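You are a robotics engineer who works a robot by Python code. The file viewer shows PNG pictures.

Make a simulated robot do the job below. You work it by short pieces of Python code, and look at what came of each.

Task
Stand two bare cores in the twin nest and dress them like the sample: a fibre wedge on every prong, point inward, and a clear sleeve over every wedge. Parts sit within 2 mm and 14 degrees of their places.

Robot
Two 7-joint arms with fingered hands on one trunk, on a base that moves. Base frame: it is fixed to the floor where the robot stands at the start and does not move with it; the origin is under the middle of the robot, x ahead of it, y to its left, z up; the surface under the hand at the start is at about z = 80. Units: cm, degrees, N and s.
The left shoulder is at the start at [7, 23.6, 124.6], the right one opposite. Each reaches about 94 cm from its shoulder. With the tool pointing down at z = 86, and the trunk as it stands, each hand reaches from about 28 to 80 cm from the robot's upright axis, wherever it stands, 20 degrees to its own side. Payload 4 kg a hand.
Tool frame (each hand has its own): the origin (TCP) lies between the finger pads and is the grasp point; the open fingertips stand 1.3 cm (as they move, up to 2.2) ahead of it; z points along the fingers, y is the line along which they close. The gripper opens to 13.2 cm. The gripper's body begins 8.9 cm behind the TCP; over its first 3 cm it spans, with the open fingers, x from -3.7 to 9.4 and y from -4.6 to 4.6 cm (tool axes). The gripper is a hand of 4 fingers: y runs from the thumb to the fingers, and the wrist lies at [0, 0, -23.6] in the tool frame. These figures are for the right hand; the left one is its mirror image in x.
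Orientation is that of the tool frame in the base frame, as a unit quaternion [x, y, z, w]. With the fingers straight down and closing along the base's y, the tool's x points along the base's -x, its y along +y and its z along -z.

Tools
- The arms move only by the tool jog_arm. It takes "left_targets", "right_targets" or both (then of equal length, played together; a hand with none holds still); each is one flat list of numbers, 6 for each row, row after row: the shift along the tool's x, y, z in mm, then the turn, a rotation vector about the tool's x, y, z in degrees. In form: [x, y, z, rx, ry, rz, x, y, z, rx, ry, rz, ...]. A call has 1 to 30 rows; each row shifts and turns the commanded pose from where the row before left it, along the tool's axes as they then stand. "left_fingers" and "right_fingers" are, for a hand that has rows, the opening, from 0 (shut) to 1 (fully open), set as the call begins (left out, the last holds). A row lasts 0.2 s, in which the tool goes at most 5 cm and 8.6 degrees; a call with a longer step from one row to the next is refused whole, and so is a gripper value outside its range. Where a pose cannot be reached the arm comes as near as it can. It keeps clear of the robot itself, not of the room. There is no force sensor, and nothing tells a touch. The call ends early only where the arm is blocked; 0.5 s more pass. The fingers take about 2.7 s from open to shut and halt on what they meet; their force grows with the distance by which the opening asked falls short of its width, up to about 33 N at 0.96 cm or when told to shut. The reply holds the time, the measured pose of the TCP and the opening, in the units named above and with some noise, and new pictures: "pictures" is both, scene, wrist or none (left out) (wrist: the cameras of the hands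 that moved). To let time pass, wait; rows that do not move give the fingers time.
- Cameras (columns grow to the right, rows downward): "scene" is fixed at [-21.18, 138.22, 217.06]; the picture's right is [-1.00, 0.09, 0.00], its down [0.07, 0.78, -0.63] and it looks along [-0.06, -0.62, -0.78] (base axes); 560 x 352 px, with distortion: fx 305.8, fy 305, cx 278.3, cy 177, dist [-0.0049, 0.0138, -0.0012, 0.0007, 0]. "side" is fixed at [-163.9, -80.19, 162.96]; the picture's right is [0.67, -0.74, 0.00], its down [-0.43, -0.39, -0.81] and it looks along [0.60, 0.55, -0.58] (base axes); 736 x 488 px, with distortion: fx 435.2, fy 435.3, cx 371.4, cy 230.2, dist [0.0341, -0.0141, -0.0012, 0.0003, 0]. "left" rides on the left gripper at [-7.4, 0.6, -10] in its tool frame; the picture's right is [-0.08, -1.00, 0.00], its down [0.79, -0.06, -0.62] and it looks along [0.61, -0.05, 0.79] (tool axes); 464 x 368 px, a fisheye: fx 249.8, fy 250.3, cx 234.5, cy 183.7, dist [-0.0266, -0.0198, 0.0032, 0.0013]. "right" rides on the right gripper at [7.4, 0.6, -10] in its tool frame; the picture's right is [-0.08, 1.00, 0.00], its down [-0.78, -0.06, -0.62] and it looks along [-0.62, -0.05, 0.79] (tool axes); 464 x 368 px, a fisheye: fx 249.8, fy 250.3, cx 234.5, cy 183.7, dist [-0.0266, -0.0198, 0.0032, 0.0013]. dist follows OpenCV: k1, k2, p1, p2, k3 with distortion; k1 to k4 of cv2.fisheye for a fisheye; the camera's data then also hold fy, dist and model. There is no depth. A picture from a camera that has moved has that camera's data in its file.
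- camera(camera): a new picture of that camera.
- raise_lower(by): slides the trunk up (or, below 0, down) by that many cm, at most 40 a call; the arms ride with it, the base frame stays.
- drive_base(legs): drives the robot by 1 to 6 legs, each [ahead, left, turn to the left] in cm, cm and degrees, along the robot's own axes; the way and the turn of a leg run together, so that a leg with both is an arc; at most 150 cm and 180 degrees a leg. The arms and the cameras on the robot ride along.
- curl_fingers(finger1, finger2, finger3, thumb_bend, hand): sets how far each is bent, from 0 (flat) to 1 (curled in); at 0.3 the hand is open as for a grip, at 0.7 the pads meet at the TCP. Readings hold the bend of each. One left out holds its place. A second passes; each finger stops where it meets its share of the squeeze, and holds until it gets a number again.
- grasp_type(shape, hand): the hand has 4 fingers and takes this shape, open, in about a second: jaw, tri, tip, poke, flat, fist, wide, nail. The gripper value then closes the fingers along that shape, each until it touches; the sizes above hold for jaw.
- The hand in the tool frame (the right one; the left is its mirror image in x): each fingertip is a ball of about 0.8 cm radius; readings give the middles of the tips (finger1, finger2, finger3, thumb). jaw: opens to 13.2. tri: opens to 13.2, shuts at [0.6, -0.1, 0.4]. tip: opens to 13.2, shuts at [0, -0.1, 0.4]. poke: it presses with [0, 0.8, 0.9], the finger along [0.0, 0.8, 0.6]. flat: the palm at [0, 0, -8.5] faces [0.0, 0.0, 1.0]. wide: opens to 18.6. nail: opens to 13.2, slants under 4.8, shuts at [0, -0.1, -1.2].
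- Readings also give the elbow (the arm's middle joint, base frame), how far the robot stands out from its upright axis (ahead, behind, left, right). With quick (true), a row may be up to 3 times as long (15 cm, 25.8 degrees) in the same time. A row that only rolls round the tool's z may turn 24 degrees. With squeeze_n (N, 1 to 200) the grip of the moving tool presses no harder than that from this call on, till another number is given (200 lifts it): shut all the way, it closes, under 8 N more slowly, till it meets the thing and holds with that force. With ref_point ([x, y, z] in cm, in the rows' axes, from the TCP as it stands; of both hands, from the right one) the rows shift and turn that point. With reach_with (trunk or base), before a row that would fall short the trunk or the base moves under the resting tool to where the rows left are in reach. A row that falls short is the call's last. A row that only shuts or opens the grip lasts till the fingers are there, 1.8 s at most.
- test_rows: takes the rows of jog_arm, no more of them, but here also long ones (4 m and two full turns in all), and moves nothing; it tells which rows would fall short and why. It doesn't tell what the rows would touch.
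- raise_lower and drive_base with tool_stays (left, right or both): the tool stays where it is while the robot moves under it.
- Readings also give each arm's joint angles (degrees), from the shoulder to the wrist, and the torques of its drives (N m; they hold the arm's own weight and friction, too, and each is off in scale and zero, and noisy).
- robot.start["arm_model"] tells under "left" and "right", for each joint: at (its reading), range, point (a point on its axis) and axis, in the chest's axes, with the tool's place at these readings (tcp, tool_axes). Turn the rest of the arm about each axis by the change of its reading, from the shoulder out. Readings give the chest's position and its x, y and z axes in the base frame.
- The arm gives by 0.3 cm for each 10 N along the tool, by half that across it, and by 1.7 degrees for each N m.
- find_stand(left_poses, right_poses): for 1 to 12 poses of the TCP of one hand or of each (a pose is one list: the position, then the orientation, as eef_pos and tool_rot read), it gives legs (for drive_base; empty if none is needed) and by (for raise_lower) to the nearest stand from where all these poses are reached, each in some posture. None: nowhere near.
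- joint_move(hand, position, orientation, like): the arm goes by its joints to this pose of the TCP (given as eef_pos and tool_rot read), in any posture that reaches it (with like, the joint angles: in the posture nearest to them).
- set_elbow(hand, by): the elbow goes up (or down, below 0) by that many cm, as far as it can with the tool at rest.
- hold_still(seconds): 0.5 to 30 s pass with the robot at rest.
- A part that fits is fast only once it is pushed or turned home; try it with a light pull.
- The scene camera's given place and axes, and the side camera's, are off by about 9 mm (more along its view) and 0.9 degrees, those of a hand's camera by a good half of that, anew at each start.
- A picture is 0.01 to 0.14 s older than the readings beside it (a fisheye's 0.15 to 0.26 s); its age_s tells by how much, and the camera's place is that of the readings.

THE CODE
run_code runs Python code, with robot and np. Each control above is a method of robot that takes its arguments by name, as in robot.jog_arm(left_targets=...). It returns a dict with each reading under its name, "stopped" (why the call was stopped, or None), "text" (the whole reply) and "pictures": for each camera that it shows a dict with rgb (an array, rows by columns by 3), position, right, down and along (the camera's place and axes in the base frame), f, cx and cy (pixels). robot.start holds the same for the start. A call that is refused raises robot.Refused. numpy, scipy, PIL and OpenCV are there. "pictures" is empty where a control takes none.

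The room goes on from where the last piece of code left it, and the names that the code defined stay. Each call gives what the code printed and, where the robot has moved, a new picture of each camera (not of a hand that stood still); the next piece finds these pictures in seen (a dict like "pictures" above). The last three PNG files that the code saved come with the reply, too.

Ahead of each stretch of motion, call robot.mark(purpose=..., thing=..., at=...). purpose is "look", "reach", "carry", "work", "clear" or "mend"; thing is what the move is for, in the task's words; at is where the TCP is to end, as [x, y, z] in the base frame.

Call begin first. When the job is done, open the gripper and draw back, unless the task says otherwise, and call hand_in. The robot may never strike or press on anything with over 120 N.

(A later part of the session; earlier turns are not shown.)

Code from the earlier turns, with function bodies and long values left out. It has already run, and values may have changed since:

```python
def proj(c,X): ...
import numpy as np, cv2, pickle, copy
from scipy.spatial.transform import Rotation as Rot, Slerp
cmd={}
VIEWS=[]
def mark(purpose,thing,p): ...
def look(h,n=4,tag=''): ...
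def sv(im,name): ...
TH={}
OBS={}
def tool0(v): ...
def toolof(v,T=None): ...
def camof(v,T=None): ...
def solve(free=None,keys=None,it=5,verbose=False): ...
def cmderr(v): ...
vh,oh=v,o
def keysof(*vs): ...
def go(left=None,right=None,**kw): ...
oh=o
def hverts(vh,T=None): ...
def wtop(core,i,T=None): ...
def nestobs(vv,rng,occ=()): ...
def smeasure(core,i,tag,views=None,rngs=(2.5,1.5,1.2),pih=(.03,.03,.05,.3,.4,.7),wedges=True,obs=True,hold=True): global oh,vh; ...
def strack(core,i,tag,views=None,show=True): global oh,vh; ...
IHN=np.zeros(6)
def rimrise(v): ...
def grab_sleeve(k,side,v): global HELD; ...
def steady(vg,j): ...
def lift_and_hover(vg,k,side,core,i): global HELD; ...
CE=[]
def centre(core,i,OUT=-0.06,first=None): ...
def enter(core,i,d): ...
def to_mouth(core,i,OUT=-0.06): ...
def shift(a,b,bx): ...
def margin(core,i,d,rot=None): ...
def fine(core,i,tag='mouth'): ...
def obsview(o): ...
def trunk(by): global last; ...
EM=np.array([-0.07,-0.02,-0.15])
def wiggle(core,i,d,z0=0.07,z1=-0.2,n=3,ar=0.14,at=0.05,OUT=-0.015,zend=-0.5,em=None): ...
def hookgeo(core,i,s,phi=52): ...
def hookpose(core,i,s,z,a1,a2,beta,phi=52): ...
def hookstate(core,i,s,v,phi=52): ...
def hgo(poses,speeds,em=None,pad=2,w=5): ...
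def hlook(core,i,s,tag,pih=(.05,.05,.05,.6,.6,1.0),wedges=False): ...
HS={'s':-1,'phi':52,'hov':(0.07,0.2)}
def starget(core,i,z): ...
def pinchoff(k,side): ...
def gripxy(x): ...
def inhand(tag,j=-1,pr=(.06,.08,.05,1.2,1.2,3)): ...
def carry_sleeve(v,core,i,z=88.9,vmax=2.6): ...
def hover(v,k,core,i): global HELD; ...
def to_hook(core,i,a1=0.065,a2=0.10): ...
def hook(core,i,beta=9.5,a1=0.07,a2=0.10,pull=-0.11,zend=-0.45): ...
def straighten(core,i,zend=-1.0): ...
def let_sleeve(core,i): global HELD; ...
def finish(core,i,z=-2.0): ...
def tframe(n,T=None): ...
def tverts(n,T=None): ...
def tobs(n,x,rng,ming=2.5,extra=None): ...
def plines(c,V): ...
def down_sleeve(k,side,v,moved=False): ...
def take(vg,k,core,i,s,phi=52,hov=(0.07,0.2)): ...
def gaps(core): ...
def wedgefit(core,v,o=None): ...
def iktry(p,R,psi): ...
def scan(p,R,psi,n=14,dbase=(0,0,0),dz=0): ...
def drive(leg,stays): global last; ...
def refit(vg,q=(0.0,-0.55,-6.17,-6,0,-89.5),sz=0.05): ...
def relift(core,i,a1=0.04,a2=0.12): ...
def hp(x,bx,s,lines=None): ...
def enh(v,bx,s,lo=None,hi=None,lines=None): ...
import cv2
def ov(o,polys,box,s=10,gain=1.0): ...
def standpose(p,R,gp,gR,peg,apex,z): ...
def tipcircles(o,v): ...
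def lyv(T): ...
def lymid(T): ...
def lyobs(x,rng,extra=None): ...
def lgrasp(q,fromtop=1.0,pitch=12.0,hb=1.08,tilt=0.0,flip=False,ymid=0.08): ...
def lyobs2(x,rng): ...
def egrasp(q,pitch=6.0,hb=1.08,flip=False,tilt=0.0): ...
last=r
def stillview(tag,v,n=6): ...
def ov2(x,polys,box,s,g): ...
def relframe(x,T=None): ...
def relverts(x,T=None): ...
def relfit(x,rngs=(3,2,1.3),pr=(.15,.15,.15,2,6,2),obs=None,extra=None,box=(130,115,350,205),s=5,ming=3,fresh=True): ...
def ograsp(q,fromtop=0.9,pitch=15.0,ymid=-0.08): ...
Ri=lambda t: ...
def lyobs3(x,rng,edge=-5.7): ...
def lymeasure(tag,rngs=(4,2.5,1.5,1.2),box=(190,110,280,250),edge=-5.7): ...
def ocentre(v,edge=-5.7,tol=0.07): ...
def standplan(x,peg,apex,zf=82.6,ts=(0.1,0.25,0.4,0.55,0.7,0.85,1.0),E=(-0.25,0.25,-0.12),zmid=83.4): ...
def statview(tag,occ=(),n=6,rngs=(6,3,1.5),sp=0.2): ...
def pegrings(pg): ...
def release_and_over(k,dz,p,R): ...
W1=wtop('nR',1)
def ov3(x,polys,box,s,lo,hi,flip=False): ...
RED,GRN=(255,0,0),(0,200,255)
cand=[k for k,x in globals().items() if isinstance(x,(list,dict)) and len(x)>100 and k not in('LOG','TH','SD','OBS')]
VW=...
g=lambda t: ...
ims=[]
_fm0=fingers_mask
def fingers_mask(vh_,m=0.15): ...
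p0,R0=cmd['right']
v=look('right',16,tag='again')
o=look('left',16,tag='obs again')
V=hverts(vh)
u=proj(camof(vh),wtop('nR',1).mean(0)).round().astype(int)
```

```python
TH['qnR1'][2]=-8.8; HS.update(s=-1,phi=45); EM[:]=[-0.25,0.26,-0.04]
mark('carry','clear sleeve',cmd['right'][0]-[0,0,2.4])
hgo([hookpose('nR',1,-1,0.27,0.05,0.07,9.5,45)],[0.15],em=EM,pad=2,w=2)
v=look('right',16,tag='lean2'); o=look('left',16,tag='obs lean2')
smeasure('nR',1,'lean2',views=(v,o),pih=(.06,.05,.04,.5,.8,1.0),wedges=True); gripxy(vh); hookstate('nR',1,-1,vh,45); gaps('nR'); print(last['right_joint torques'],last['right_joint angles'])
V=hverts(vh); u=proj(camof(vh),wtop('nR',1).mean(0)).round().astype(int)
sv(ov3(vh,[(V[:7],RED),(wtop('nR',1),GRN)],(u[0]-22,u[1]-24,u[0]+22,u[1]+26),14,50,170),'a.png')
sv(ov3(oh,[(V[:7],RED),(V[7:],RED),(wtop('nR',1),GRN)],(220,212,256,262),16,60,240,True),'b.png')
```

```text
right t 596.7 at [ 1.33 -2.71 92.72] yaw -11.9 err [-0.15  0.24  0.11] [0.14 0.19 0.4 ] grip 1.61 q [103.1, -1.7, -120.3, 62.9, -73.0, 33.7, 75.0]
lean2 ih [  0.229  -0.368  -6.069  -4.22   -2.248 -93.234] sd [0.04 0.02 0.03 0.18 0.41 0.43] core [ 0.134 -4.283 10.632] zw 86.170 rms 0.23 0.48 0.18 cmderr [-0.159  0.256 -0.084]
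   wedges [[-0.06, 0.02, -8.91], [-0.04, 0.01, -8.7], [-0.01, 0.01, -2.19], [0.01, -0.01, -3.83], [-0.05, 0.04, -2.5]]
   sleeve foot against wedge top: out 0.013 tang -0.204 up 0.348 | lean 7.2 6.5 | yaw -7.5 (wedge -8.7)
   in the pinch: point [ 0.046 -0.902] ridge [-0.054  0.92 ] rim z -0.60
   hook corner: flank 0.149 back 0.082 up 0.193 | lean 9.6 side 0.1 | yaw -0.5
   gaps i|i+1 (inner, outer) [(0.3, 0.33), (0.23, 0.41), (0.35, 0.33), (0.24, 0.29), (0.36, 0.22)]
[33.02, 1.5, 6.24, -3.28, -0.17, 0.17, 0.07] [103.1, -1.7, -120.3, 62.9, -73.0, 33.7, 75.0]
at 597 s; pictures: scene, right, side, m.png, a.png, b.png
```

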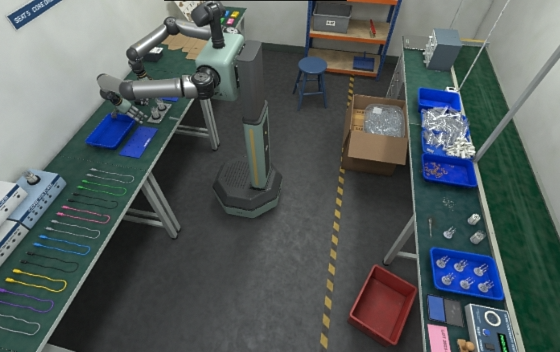

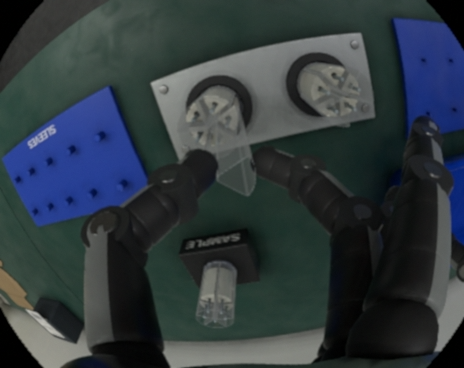

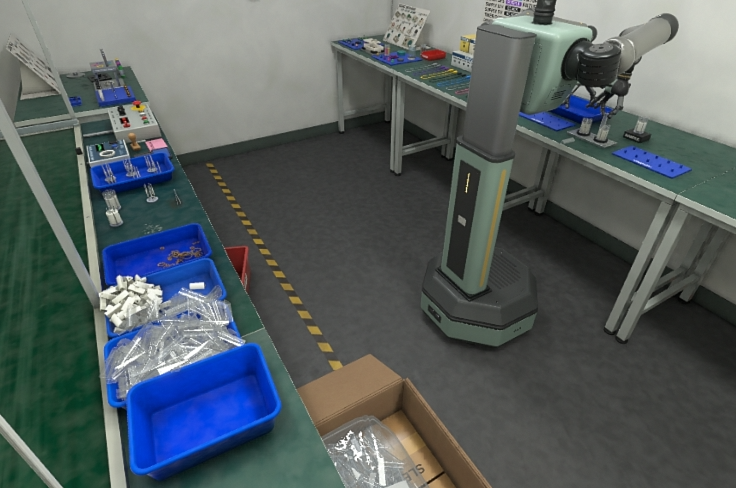

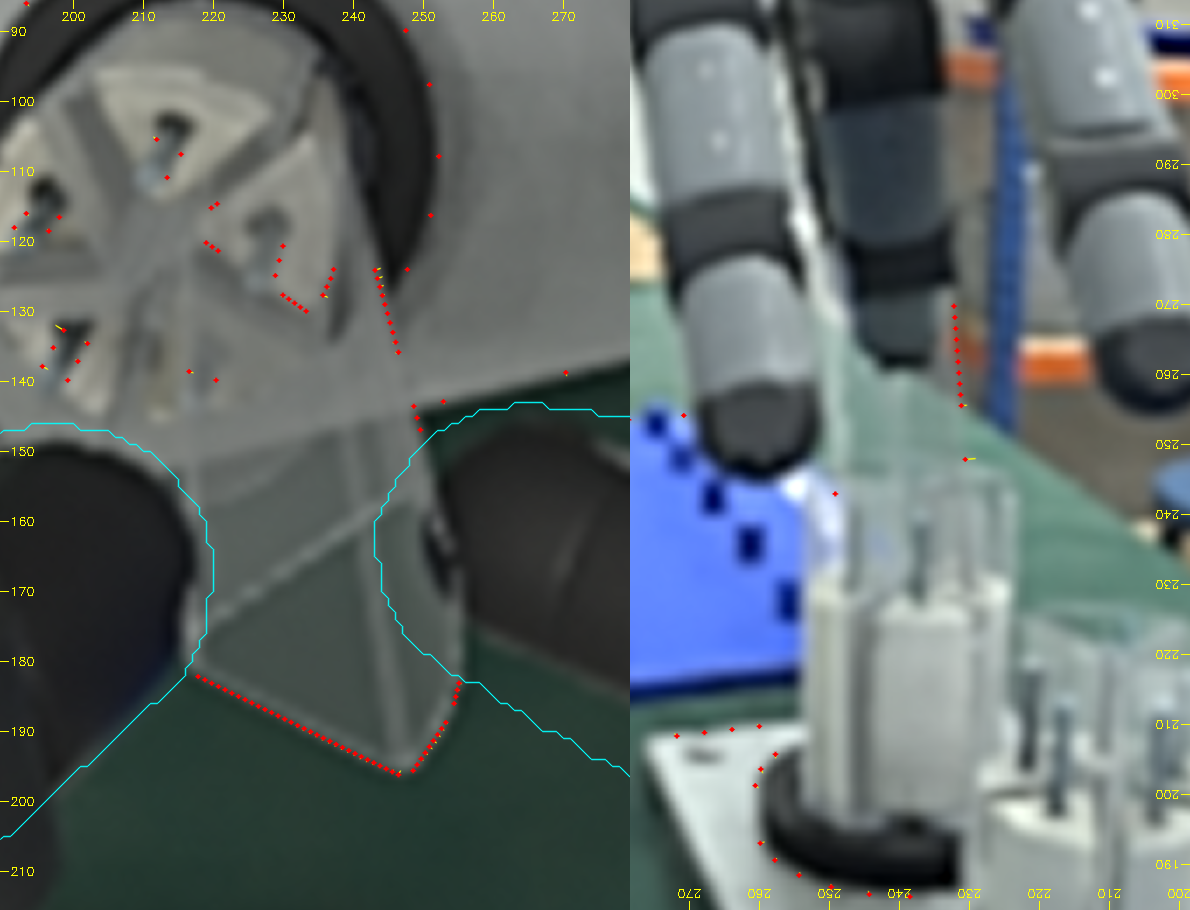

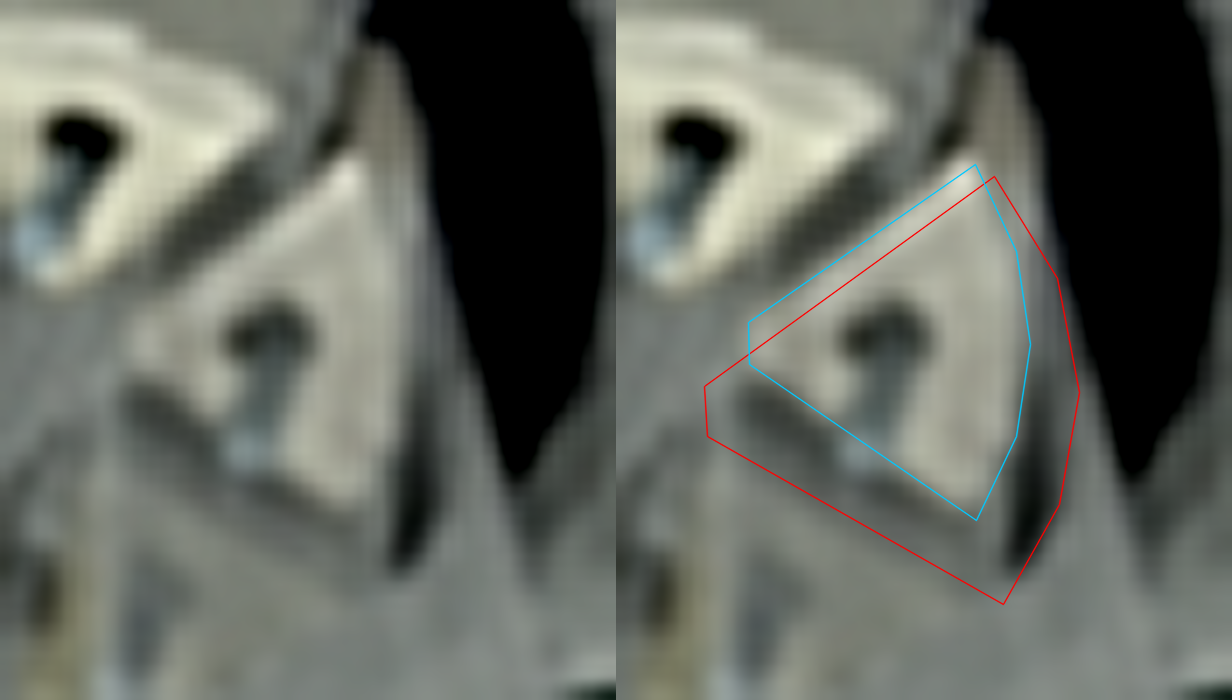

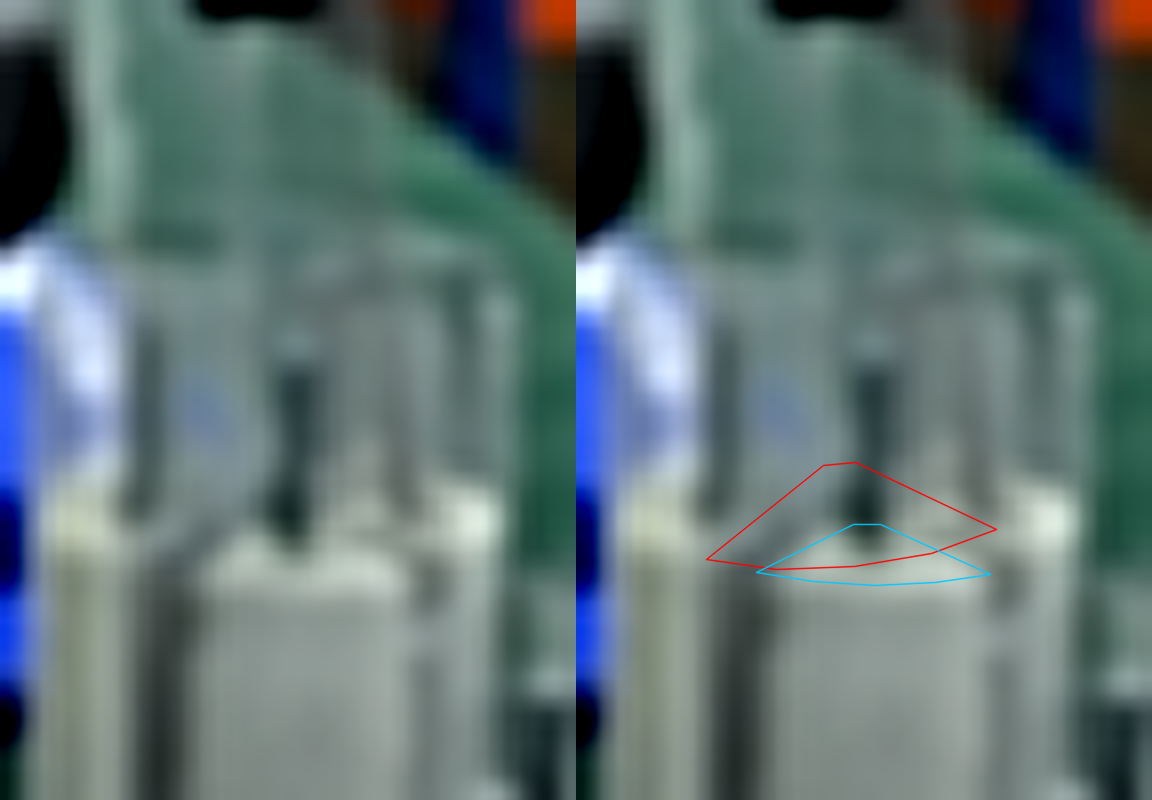

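```python
def hook2(core,i,em,a1=0.07,a2=0.07,pull=-0.13,beta=9.5):
    s,phi=HS['s'],HS['phi']; path=((0.08,a1+0.015,a2),(-0.03,a1,a2-0.005),(-0.10,0.5*(a1+pull),0.5*(a2+pull)),(-0.165,pull,pull),(-0.32,pull,pull),(-0.45,0.5*pull,0.5*pull))
    tq=last['right_joint torques']; hgo([hookpose(core,i,s,*x,beta,phi) for x in path],[0.1,0.08,0.08,0.08,0.07,0.1],em=np.array(em),pad=2,w=2)
    d,sl=strack(core,i,'hooked'); rr=rimrise(vh); dq=(np.array(last['right_joint torques'])-tq).round(2); print('   rim',rr,'torque change',dq); hookstate(core,i,s,vh,phi); CE.append(cmderr(vh)[0])
    return d,(rr[2]<0.08 and dq[0]>-0.8)
CE[:]=[cmderr(vh)[0]]
d,ok=hook2('nR',1,[-0.18,0.255,-0.06]); print(ok)
```

```text
right t 599.8 at [ 1.08 -2.65 92.05] yaw -11.4 err [-0.1   0.3   0.11] [0.25 0.5  0.39] grip 1.61 q [102.6, -1.0, -119.8, 64.0, -72.5, 32.9, 75.1]
hooked core moved [0.025 0.004 0.038] cmderr [-0.229  0.274  0.095]
   sleeve foot against wedge top: out 0.005 tang 0.197 up -0.139 | lean 7.4 6.2 | yaw -7.0 (wedge -8.7)
   moved in the fingers: top [0.02 0.03 0.14] foot [ 0.15 -0.14  0.13] ih change [ 0.14 -0.11  0.16 -1.27 -1.39 -2.85]
   rim [ 0.   -0.08  0.13 -0.88 -0.   -1.91] torque change [-1.28 -0.16 -0.46  0.25  0.08 -0.05  0.  ]
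   hook corner: flank -0.145 back -0.085 up -0.296 | lean 9.6 side -0.2 | yaw 0.0
False
at 600 s; pictures: scene, right, side, m.png
```

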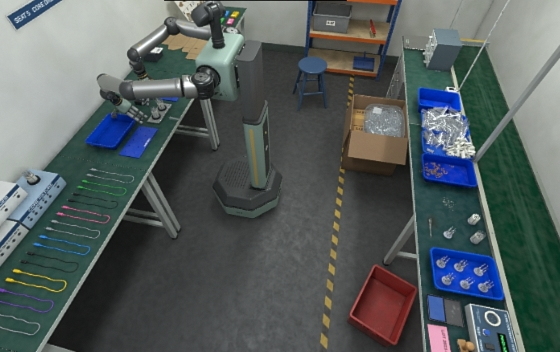

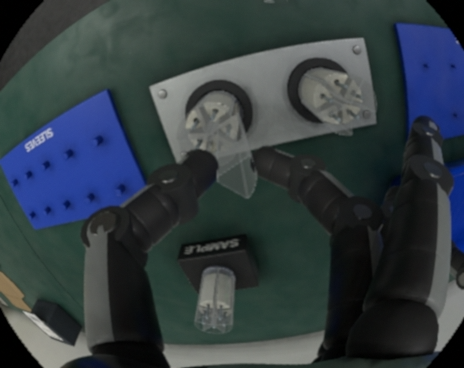

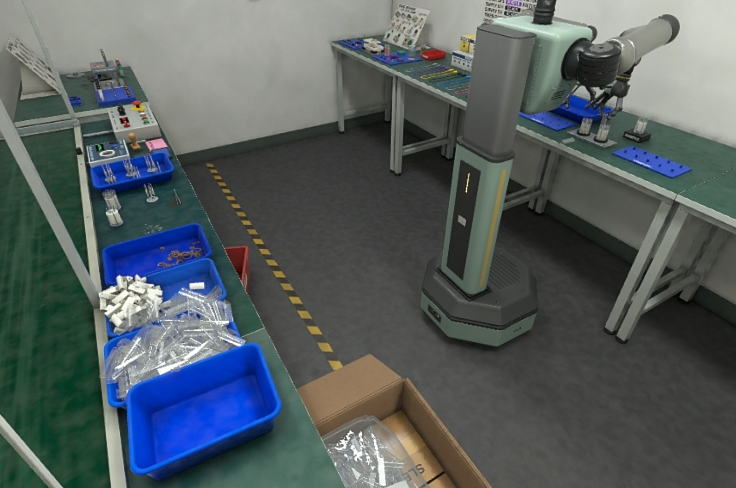

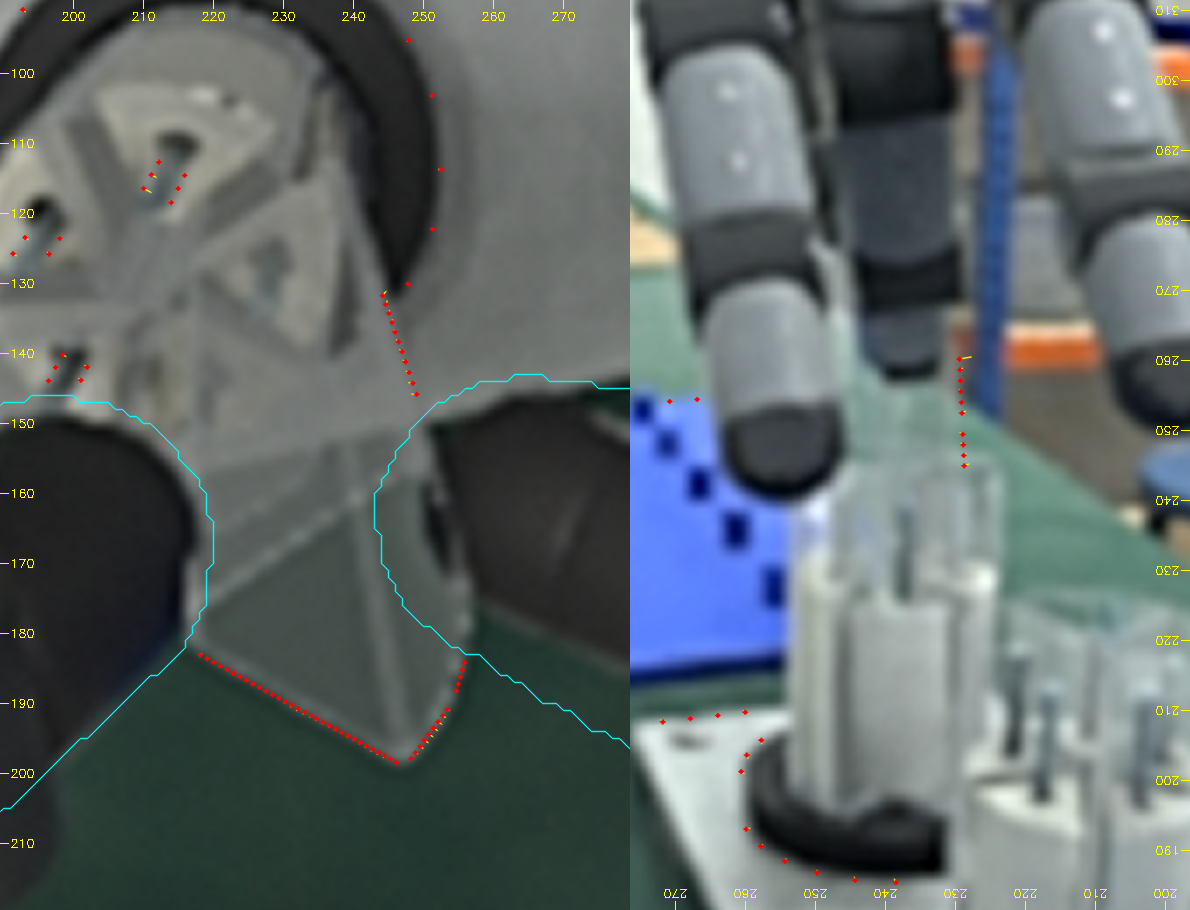

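```python
o=look('left',24,tag='obs chk'); obsview(o); nestobs(o,1.5,[hverts(vh)]); solve(['v%d'%o['id']],keysof(o))
for kk in keysof(o): OBS.pop(kk)
v=stillview('chk',vh,24); keep_=TH['ih'].copy(); TH['ih'][:]=IHN; V=hverts(vh); gripxy(vh); TH['ih'][:]=keep_; W1=wtop('nR',1)
u=proj(camof(vh),W1.mean(0)).round().astype(int)
sv(ov3(v,[(V[:7],RED),(W1,GRN)],(u[0]-22,u[1]-26,u[0]+22,u[1]+24),14,60,160),'a.png')
sv(ov3(o,[(V[:7],RED),(W1,GRN)],(220,200,256,250),16,70,240,True),'b.png')
print(TH['ih'],IHN,TH.get('pr'),TH.get('ho'))
```

```text
in the pinch: point [ 0.082 -0.902] ridge [-0.106  0.915] rim z -0.74
[  0.229  -0.368  -6.069  -4.22   -2.248 -93.234] [  0.367  -0.482  -5.909  -5.488  -3.642 -96.082] [0.137 0.071] [-0.032]
at 602 s; pictures: a.png, b.png
```

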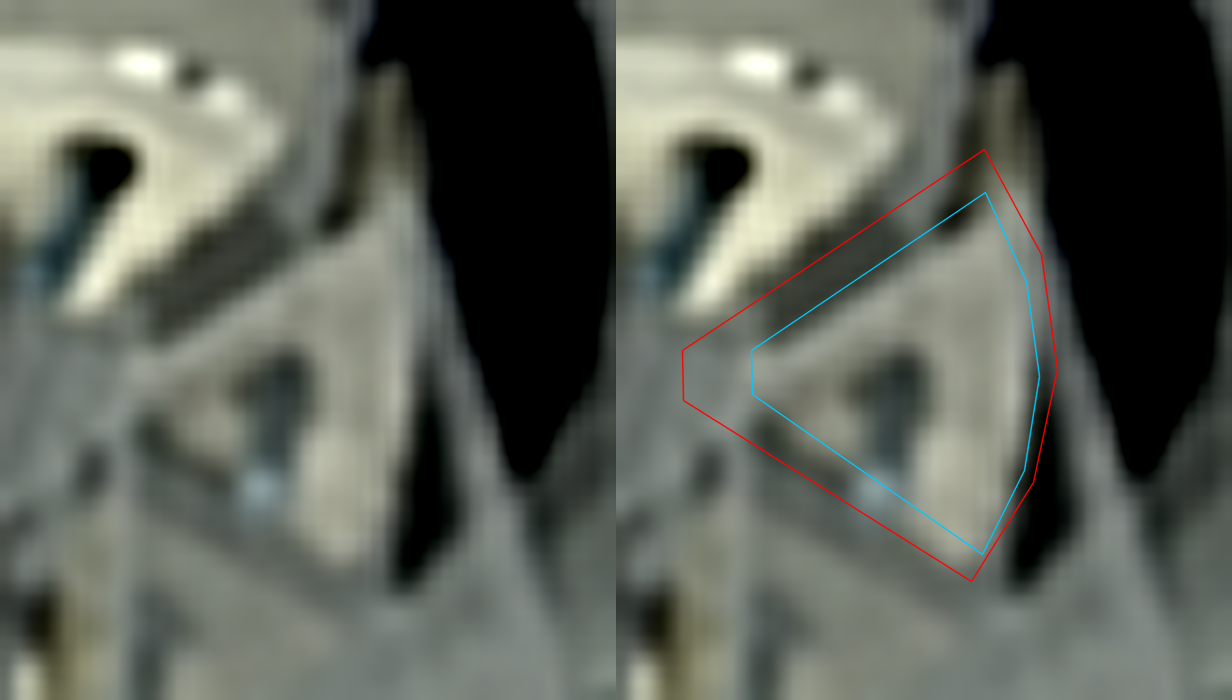

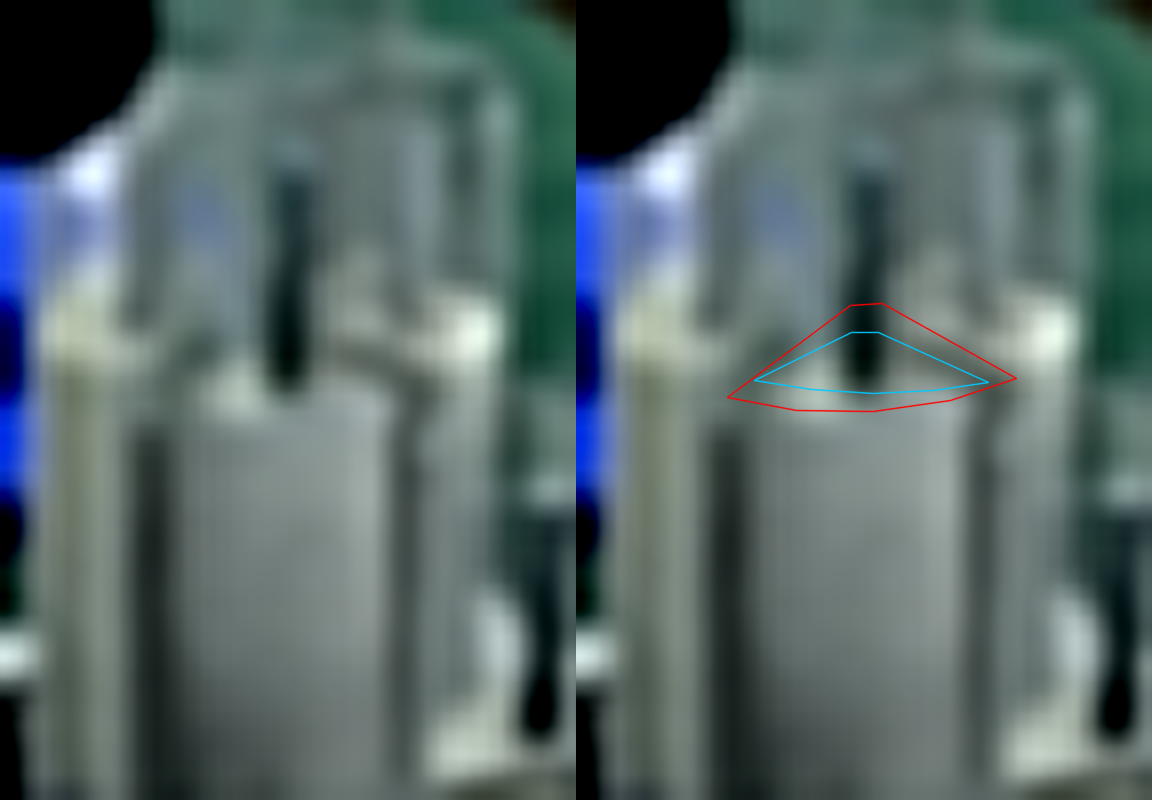

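```python
oa=look('left',40,tag='obs loaded2'); obsview(oa); TH['v%d'%oa['id']][:]=0; po_,Ro_=toolof(o); p0_,R0_=tool0(oa); TH['v%d'%oa['id']][:]=np.r_[po_-p0_,Rot.from_matrix(Ro_@R0_.T).as_rotvec(degrees=True)]
VW=list(VIEWS.values()) if isinstance(VIEWS,dict) else VIEWS
g=lambda t:[x for x in VW if x['tag']==t][-1]
box=(218,205,258,250); s=14
def crop(x): return cv2.resize(x['rgbf'][box[1]:box[3],box[0]:box[2]].astype(np.float32).mean(2),None,fx=s,fy=s,interpolation=cv2.INTER_CUBIC)[::-1,::-1]
def norm(x,ref):
    a=x['rgbf'][150:200,215:260].mean(); b=ref['rgbf'][150:200,215:260].mean(); return crop(x)*b/a
seq=[g('obs hover s nR1'),g('obs again'),g('obs lean2'),oa]
C=[norm(x,oa) for x in seq]
sh=lambda im:im+1.5*(im-cv2.GaussianBlur(im,(0,0),1.2*s))
top=np.hstack([np.clip((sh(c)-70)/150*255,0,255) for c in C[1:]])
bot=np.hstack([np.clip(128+5*(C[3]-c),0,255) for c in C[:3]])
sv(np.vstack([top,bot]).astype(np.uint8)[...,None].repeat(3,2),'a.png')
```

```text
at 602 s; pictures: a.png
```

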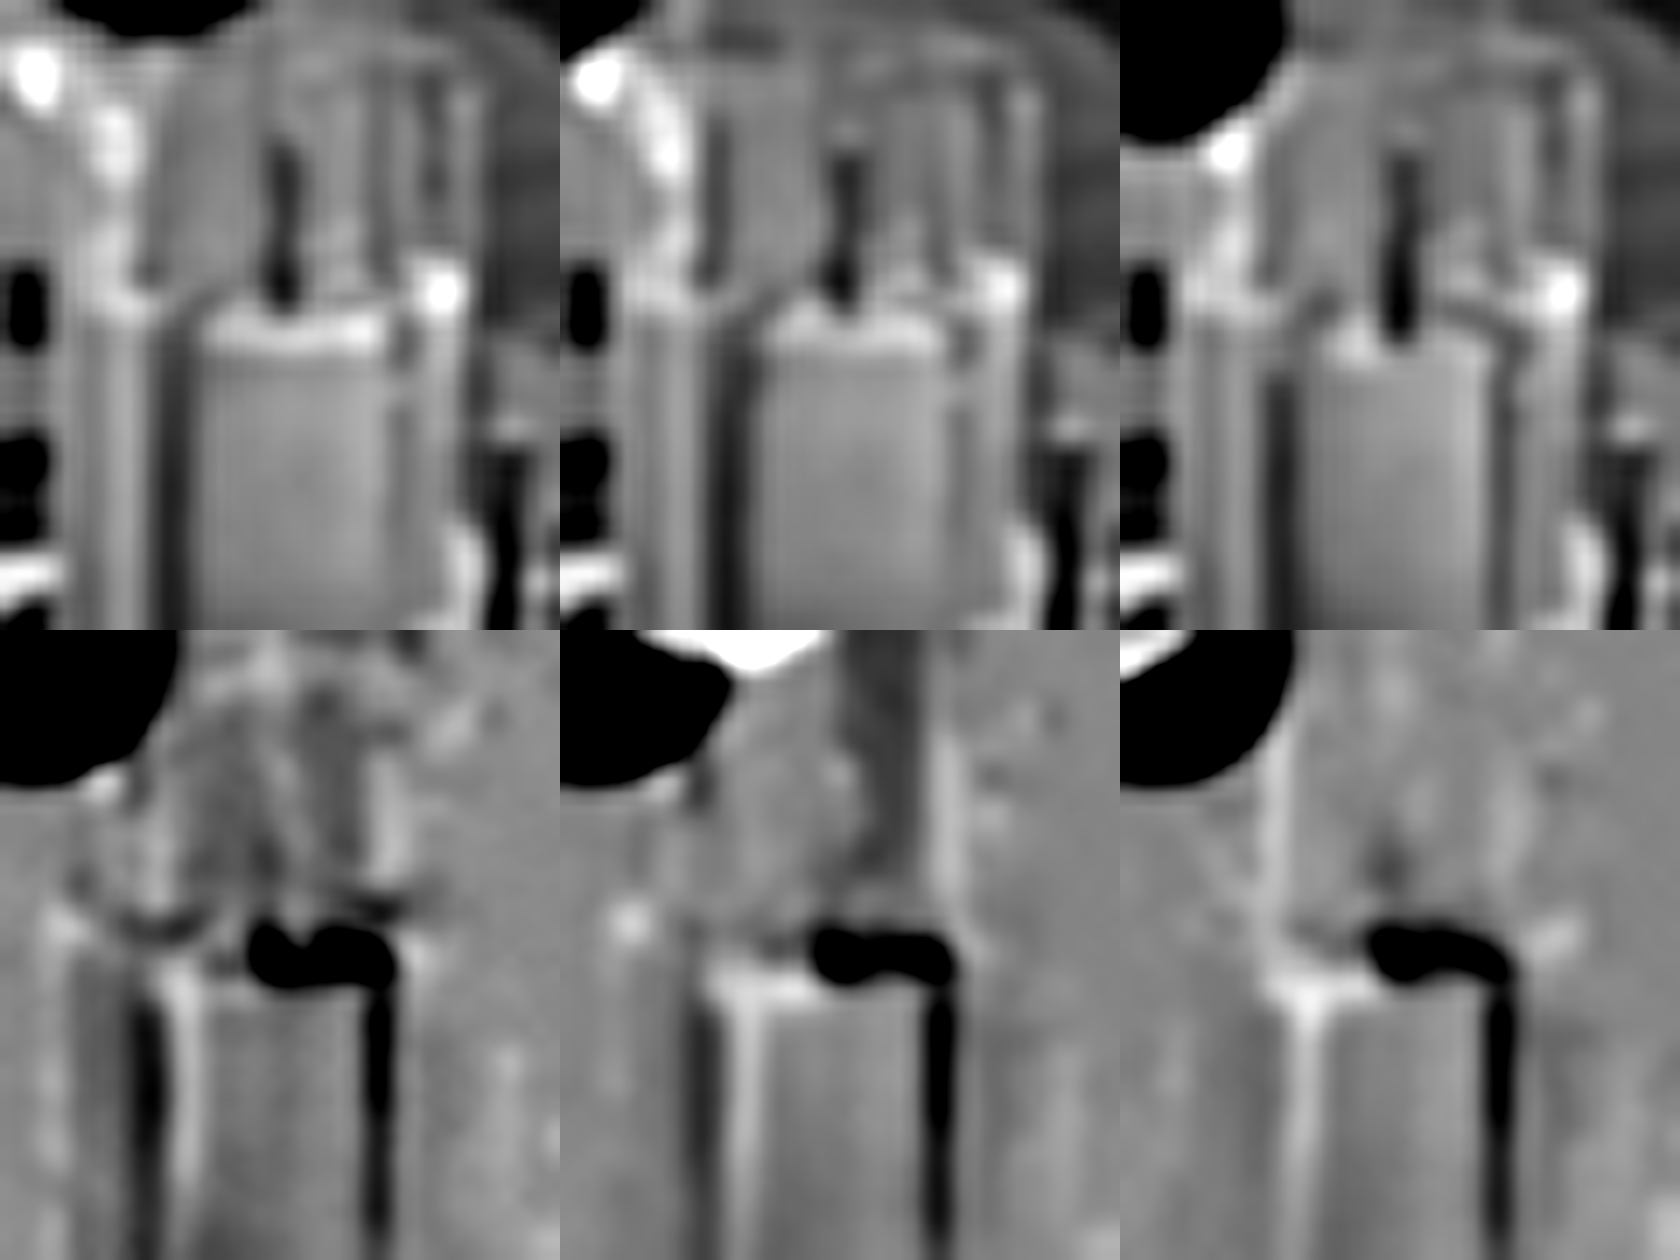

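```python
box=(222,186,256,246); s=12
def crop(x): return cv2.resize(x['rgbf'][box[1]:box[3],box[0]:box[2]].astype(np.float32),None,fx=s,fy=s,interpolation=cv2.INTER_CUBIC)[::-1,::-1]
seq=[g('obs hover s nR1'),g('obs lean nR1'),[x for x in VW if x['tag']=='obs chk'][-2],g('obs lean2')]
C=[norm(x,oa) for x in seq]+[norm(oa,oa)]
sh=lambda im:im+1.2*(im-cv2.GaussianBlur(im,(0,0),1.2*s))
top=np.hstack([255*np.clip((sh(c)-20)/220,0,1) for c in C[1:]])
bot=np.hstack([np.clip(128+4*(c-C[0]),0,255) for c in C[1:]])
sv(np.vstack([top,bot]).astype(np.uint8),'a.png'); print([x['id'] for x in seq])
```

```text
[441, 443, 446, 451]
at 602 s; pictures: a.png
```

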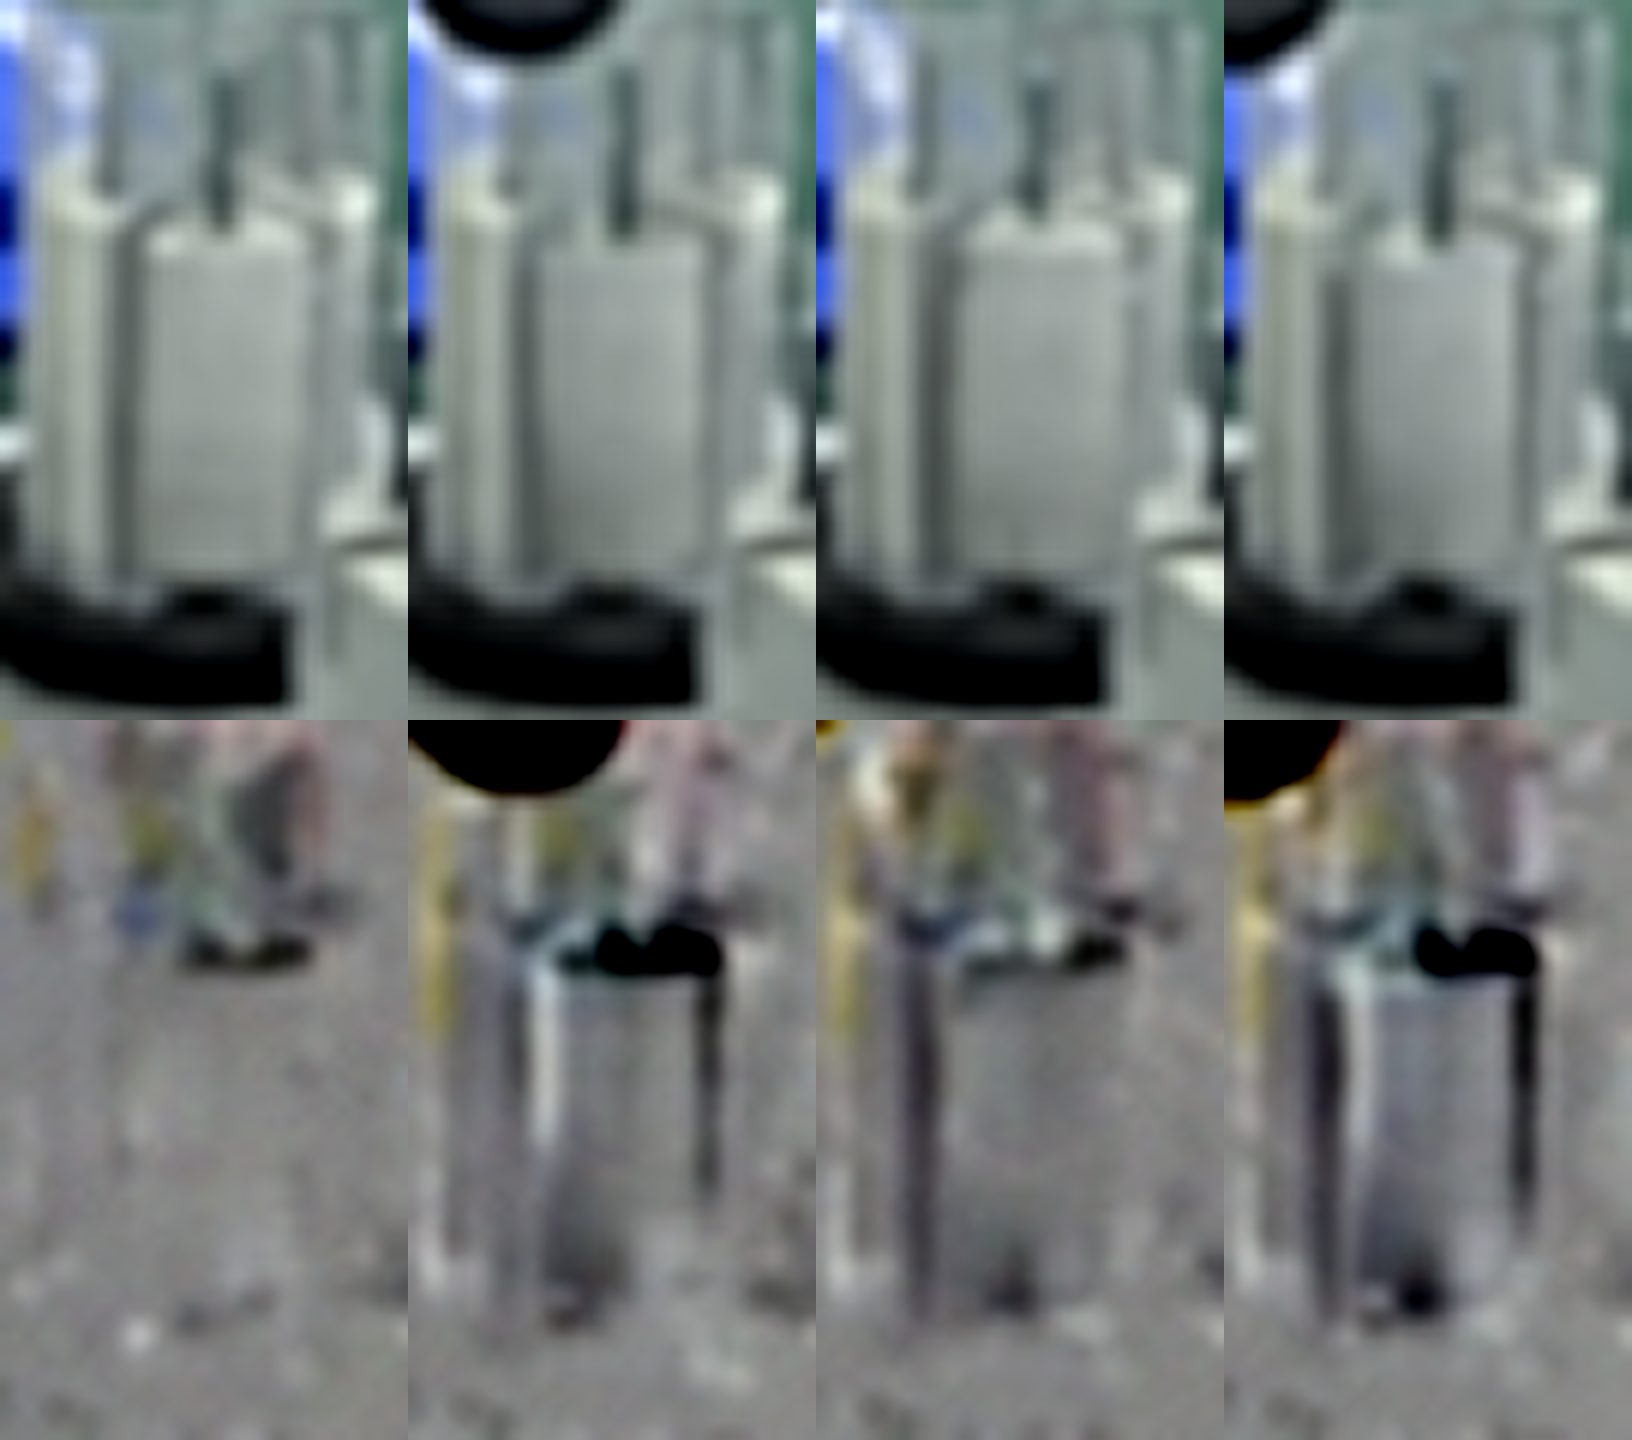

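```python
p0,R0=cmd['right']; mark('mend','clear sleeve',p0+[0,0,0.7])
go(right=[(p0+[0,0,0.7],R0,0.3)],ease=False,pad=2)
TH['ih'][:]=0.6*TH['ih']+0.4*IHN
def bigmeasure(core,i,tag,pih=(.06,.05,.04,.5,.8,1.0),wedges=True,n=16):
    v=look('right',n,tag=tag); o=look('left',n,tag='obs '+tag)
    smeasure(core,i,tag,views=(v,o),pih=pih,wedges=wedges); gripxy(vh); hs=hookstate(core,i,HS['s'],vh,HS['phi']); gaps(core); print('   torques',last['right_joint torques']); CE.append(cmderr(vh)[0])
    V=hverts(vh); W=wtop(core,i); u=proj(camof(vh),W.mean(0)).round().astype(int); w=proj(camof(oh),W.mean(0)).round().astype(int)
    sv(ov3(vh,[(V[:7],RED),(W,GRN)],(u[0]-22,u[1]-24,u[0]+22,u[1]+26),14,50,170),'a.png')
    sv(ov3(oh,[(V[:7],RED),(V[7:],RED),(W,GRN)],(w[0]-20,w[1]-14,w[0]+20,w[1]+36),16,60,240,True),'b.png'); return hs
bigmeasure('nR',1,'again2',pih=(.12,.1,.1,1.2,1.8,2.0))
```

```text
right t 603.1 at [ 1.03 -2.69 92.71] yaw -11.4 err [-0.15  0.25  0.07] [0.26 0.38 0.42] grip 1.61 q [103.1, -0.7, -119.5, 64.5, -73.0, 33.0, 75.1]
again2 ih [  0.38   -0.293  -6.079  -3.648  -2.907 -95.463] sd [0.04 0.02 0.05 0.22 0.58 0.51] core [ 0.151 -4.269 10.315] zw 86.171 rms 0.30 0.44 0.32 cmderr [-0.262  0.247 -0.049]
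   wedges [[-0.06, 0.02, -8.91], [-0.02, 0.02, -8.46], [-0.01, 0.01, -2.19], [0.01, -0.01, -3.83], [-0.05, 0.04, -2.5]]
   sleeve foot against wedge top: out 0.025 tang 0.094 up 0.378 | lean 6.6 5.8 | yaw -8.9 (wedge -8.5)
   in the pinch: point [-0.003 -0.88 ] ridge [-0.173  0.935] rim z -0.60
   hook corner: flank -0.057 back -0.055 up 0.237 | lean 8.7 side -0.2 | yaw -2.1
   gaps i|i+1 (inner, outer) [(0.29, 0.32), (0.25, 0.42), (0.35, 0.33), (0.24, 0.29), (0.36, 0.22)]
   torques [32.85, 1.13, 6.03, -3.58, -0.2, 0.3, 0.03]
at 603 s; pictures: scene, right, side, m.png, a.png, b.png
```

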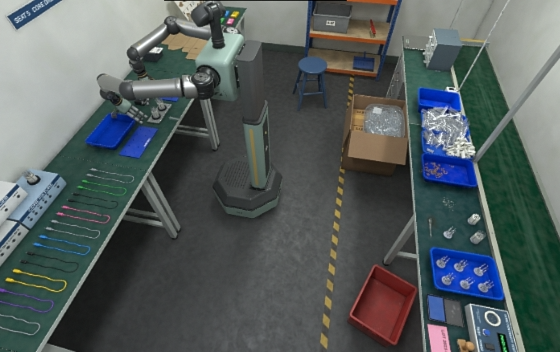

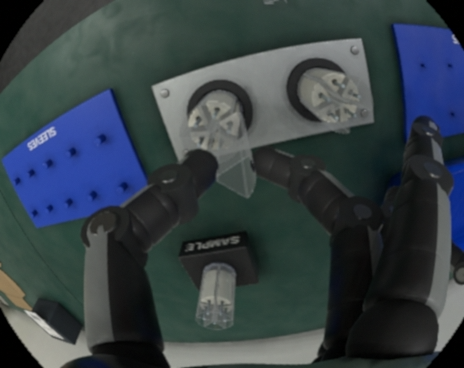

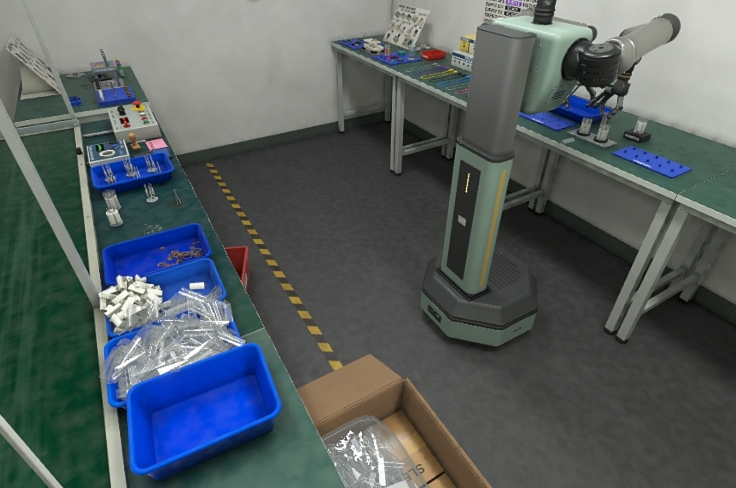

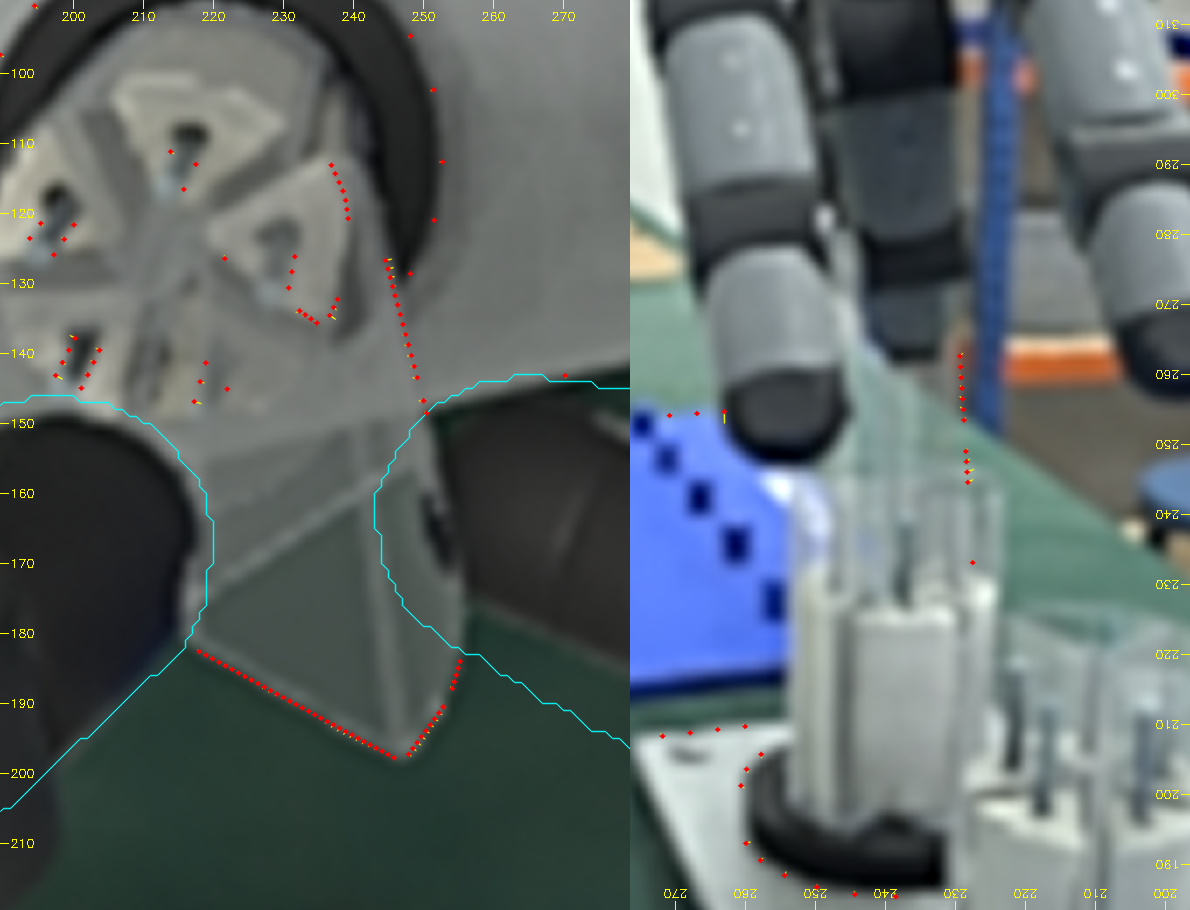

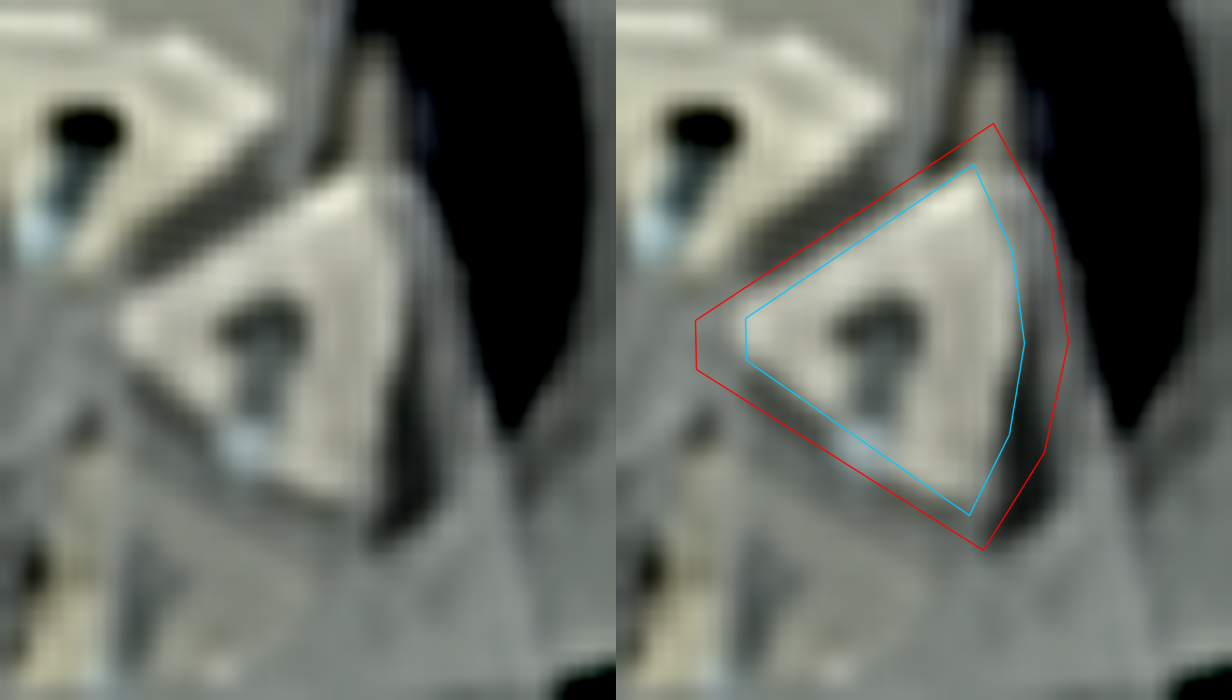

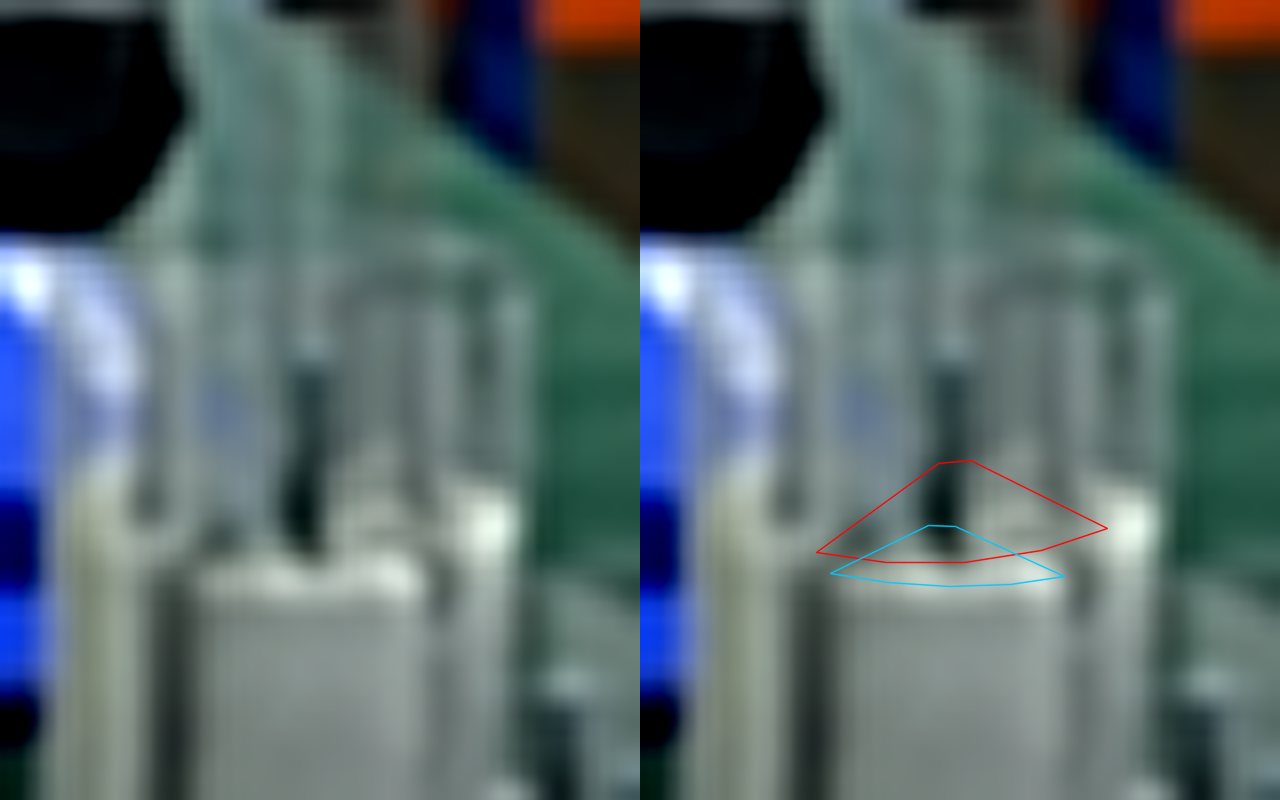

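```python
vv=stillview('map',vh,40)
def topview(x,z,c0,half=2.6,s=130):
    g=np.linspace(-half,half,int(2*half*s)); X,Y=np.meshgrid(g,-g); P=np.c_[c0[0]+X.ravel(),c0[1]+Y.ravel(),np.full(X.size,z)]
    uv=proj(camof(x),P).astype(np.float32); im=x['rgbf'].astype(np.float32); im=im+1.0*(im-cv2.GaussianBlur(im,(0,0),1.2))
    out=cv2.remap(im,uv[:,0].reshape(X.shape),uv[:,1].reshape(X.shape),cv2.INTER_CUBIC)
    return out,(lambda P_:np.c_[(P_[:,0]-c0[0]+half)*s,(half-(P_[:,1]-c0[1]))*s])
def topshow(x,core,z=86.17,lo=60,hi=165,extra=()):
    im,f=topview(x,z,TH[core][:2]); A=np.clip((im-lo)/(hi-lo)*255,0,255).astype(np.uint8); B=A.copy()
    for j in range(5):
        W=wtop(core,j); cv2.polylines(B,[f(W).round().astype(np.int32)],True,GRN,1,cv2.LINE_AA); cv2.putText(B,str(j),tuple(f(W.mean(0)[None])[0].round().astype(int).tolist()),0,0.6,RED,1)
    for P_ in extra:
        c=camof(x)['position']; Q=c+(P_-c)*((z-c[2])/(P_[:,2]-c[2]))[:,None]; cv2.polylines(B,[f(Q).round().astype(np.int32)],True,RED,1,cv2.LINE_AA)
    return np.hstack([A,B])
sv(topshow(vv,'nR',extra=[hverts(vh)[:7]]),'a.png'); sv(topshow(g('hover s nR1'),'nR'),'b.png')
```

```text
at 603 s; pictures: a.png, b.png
```

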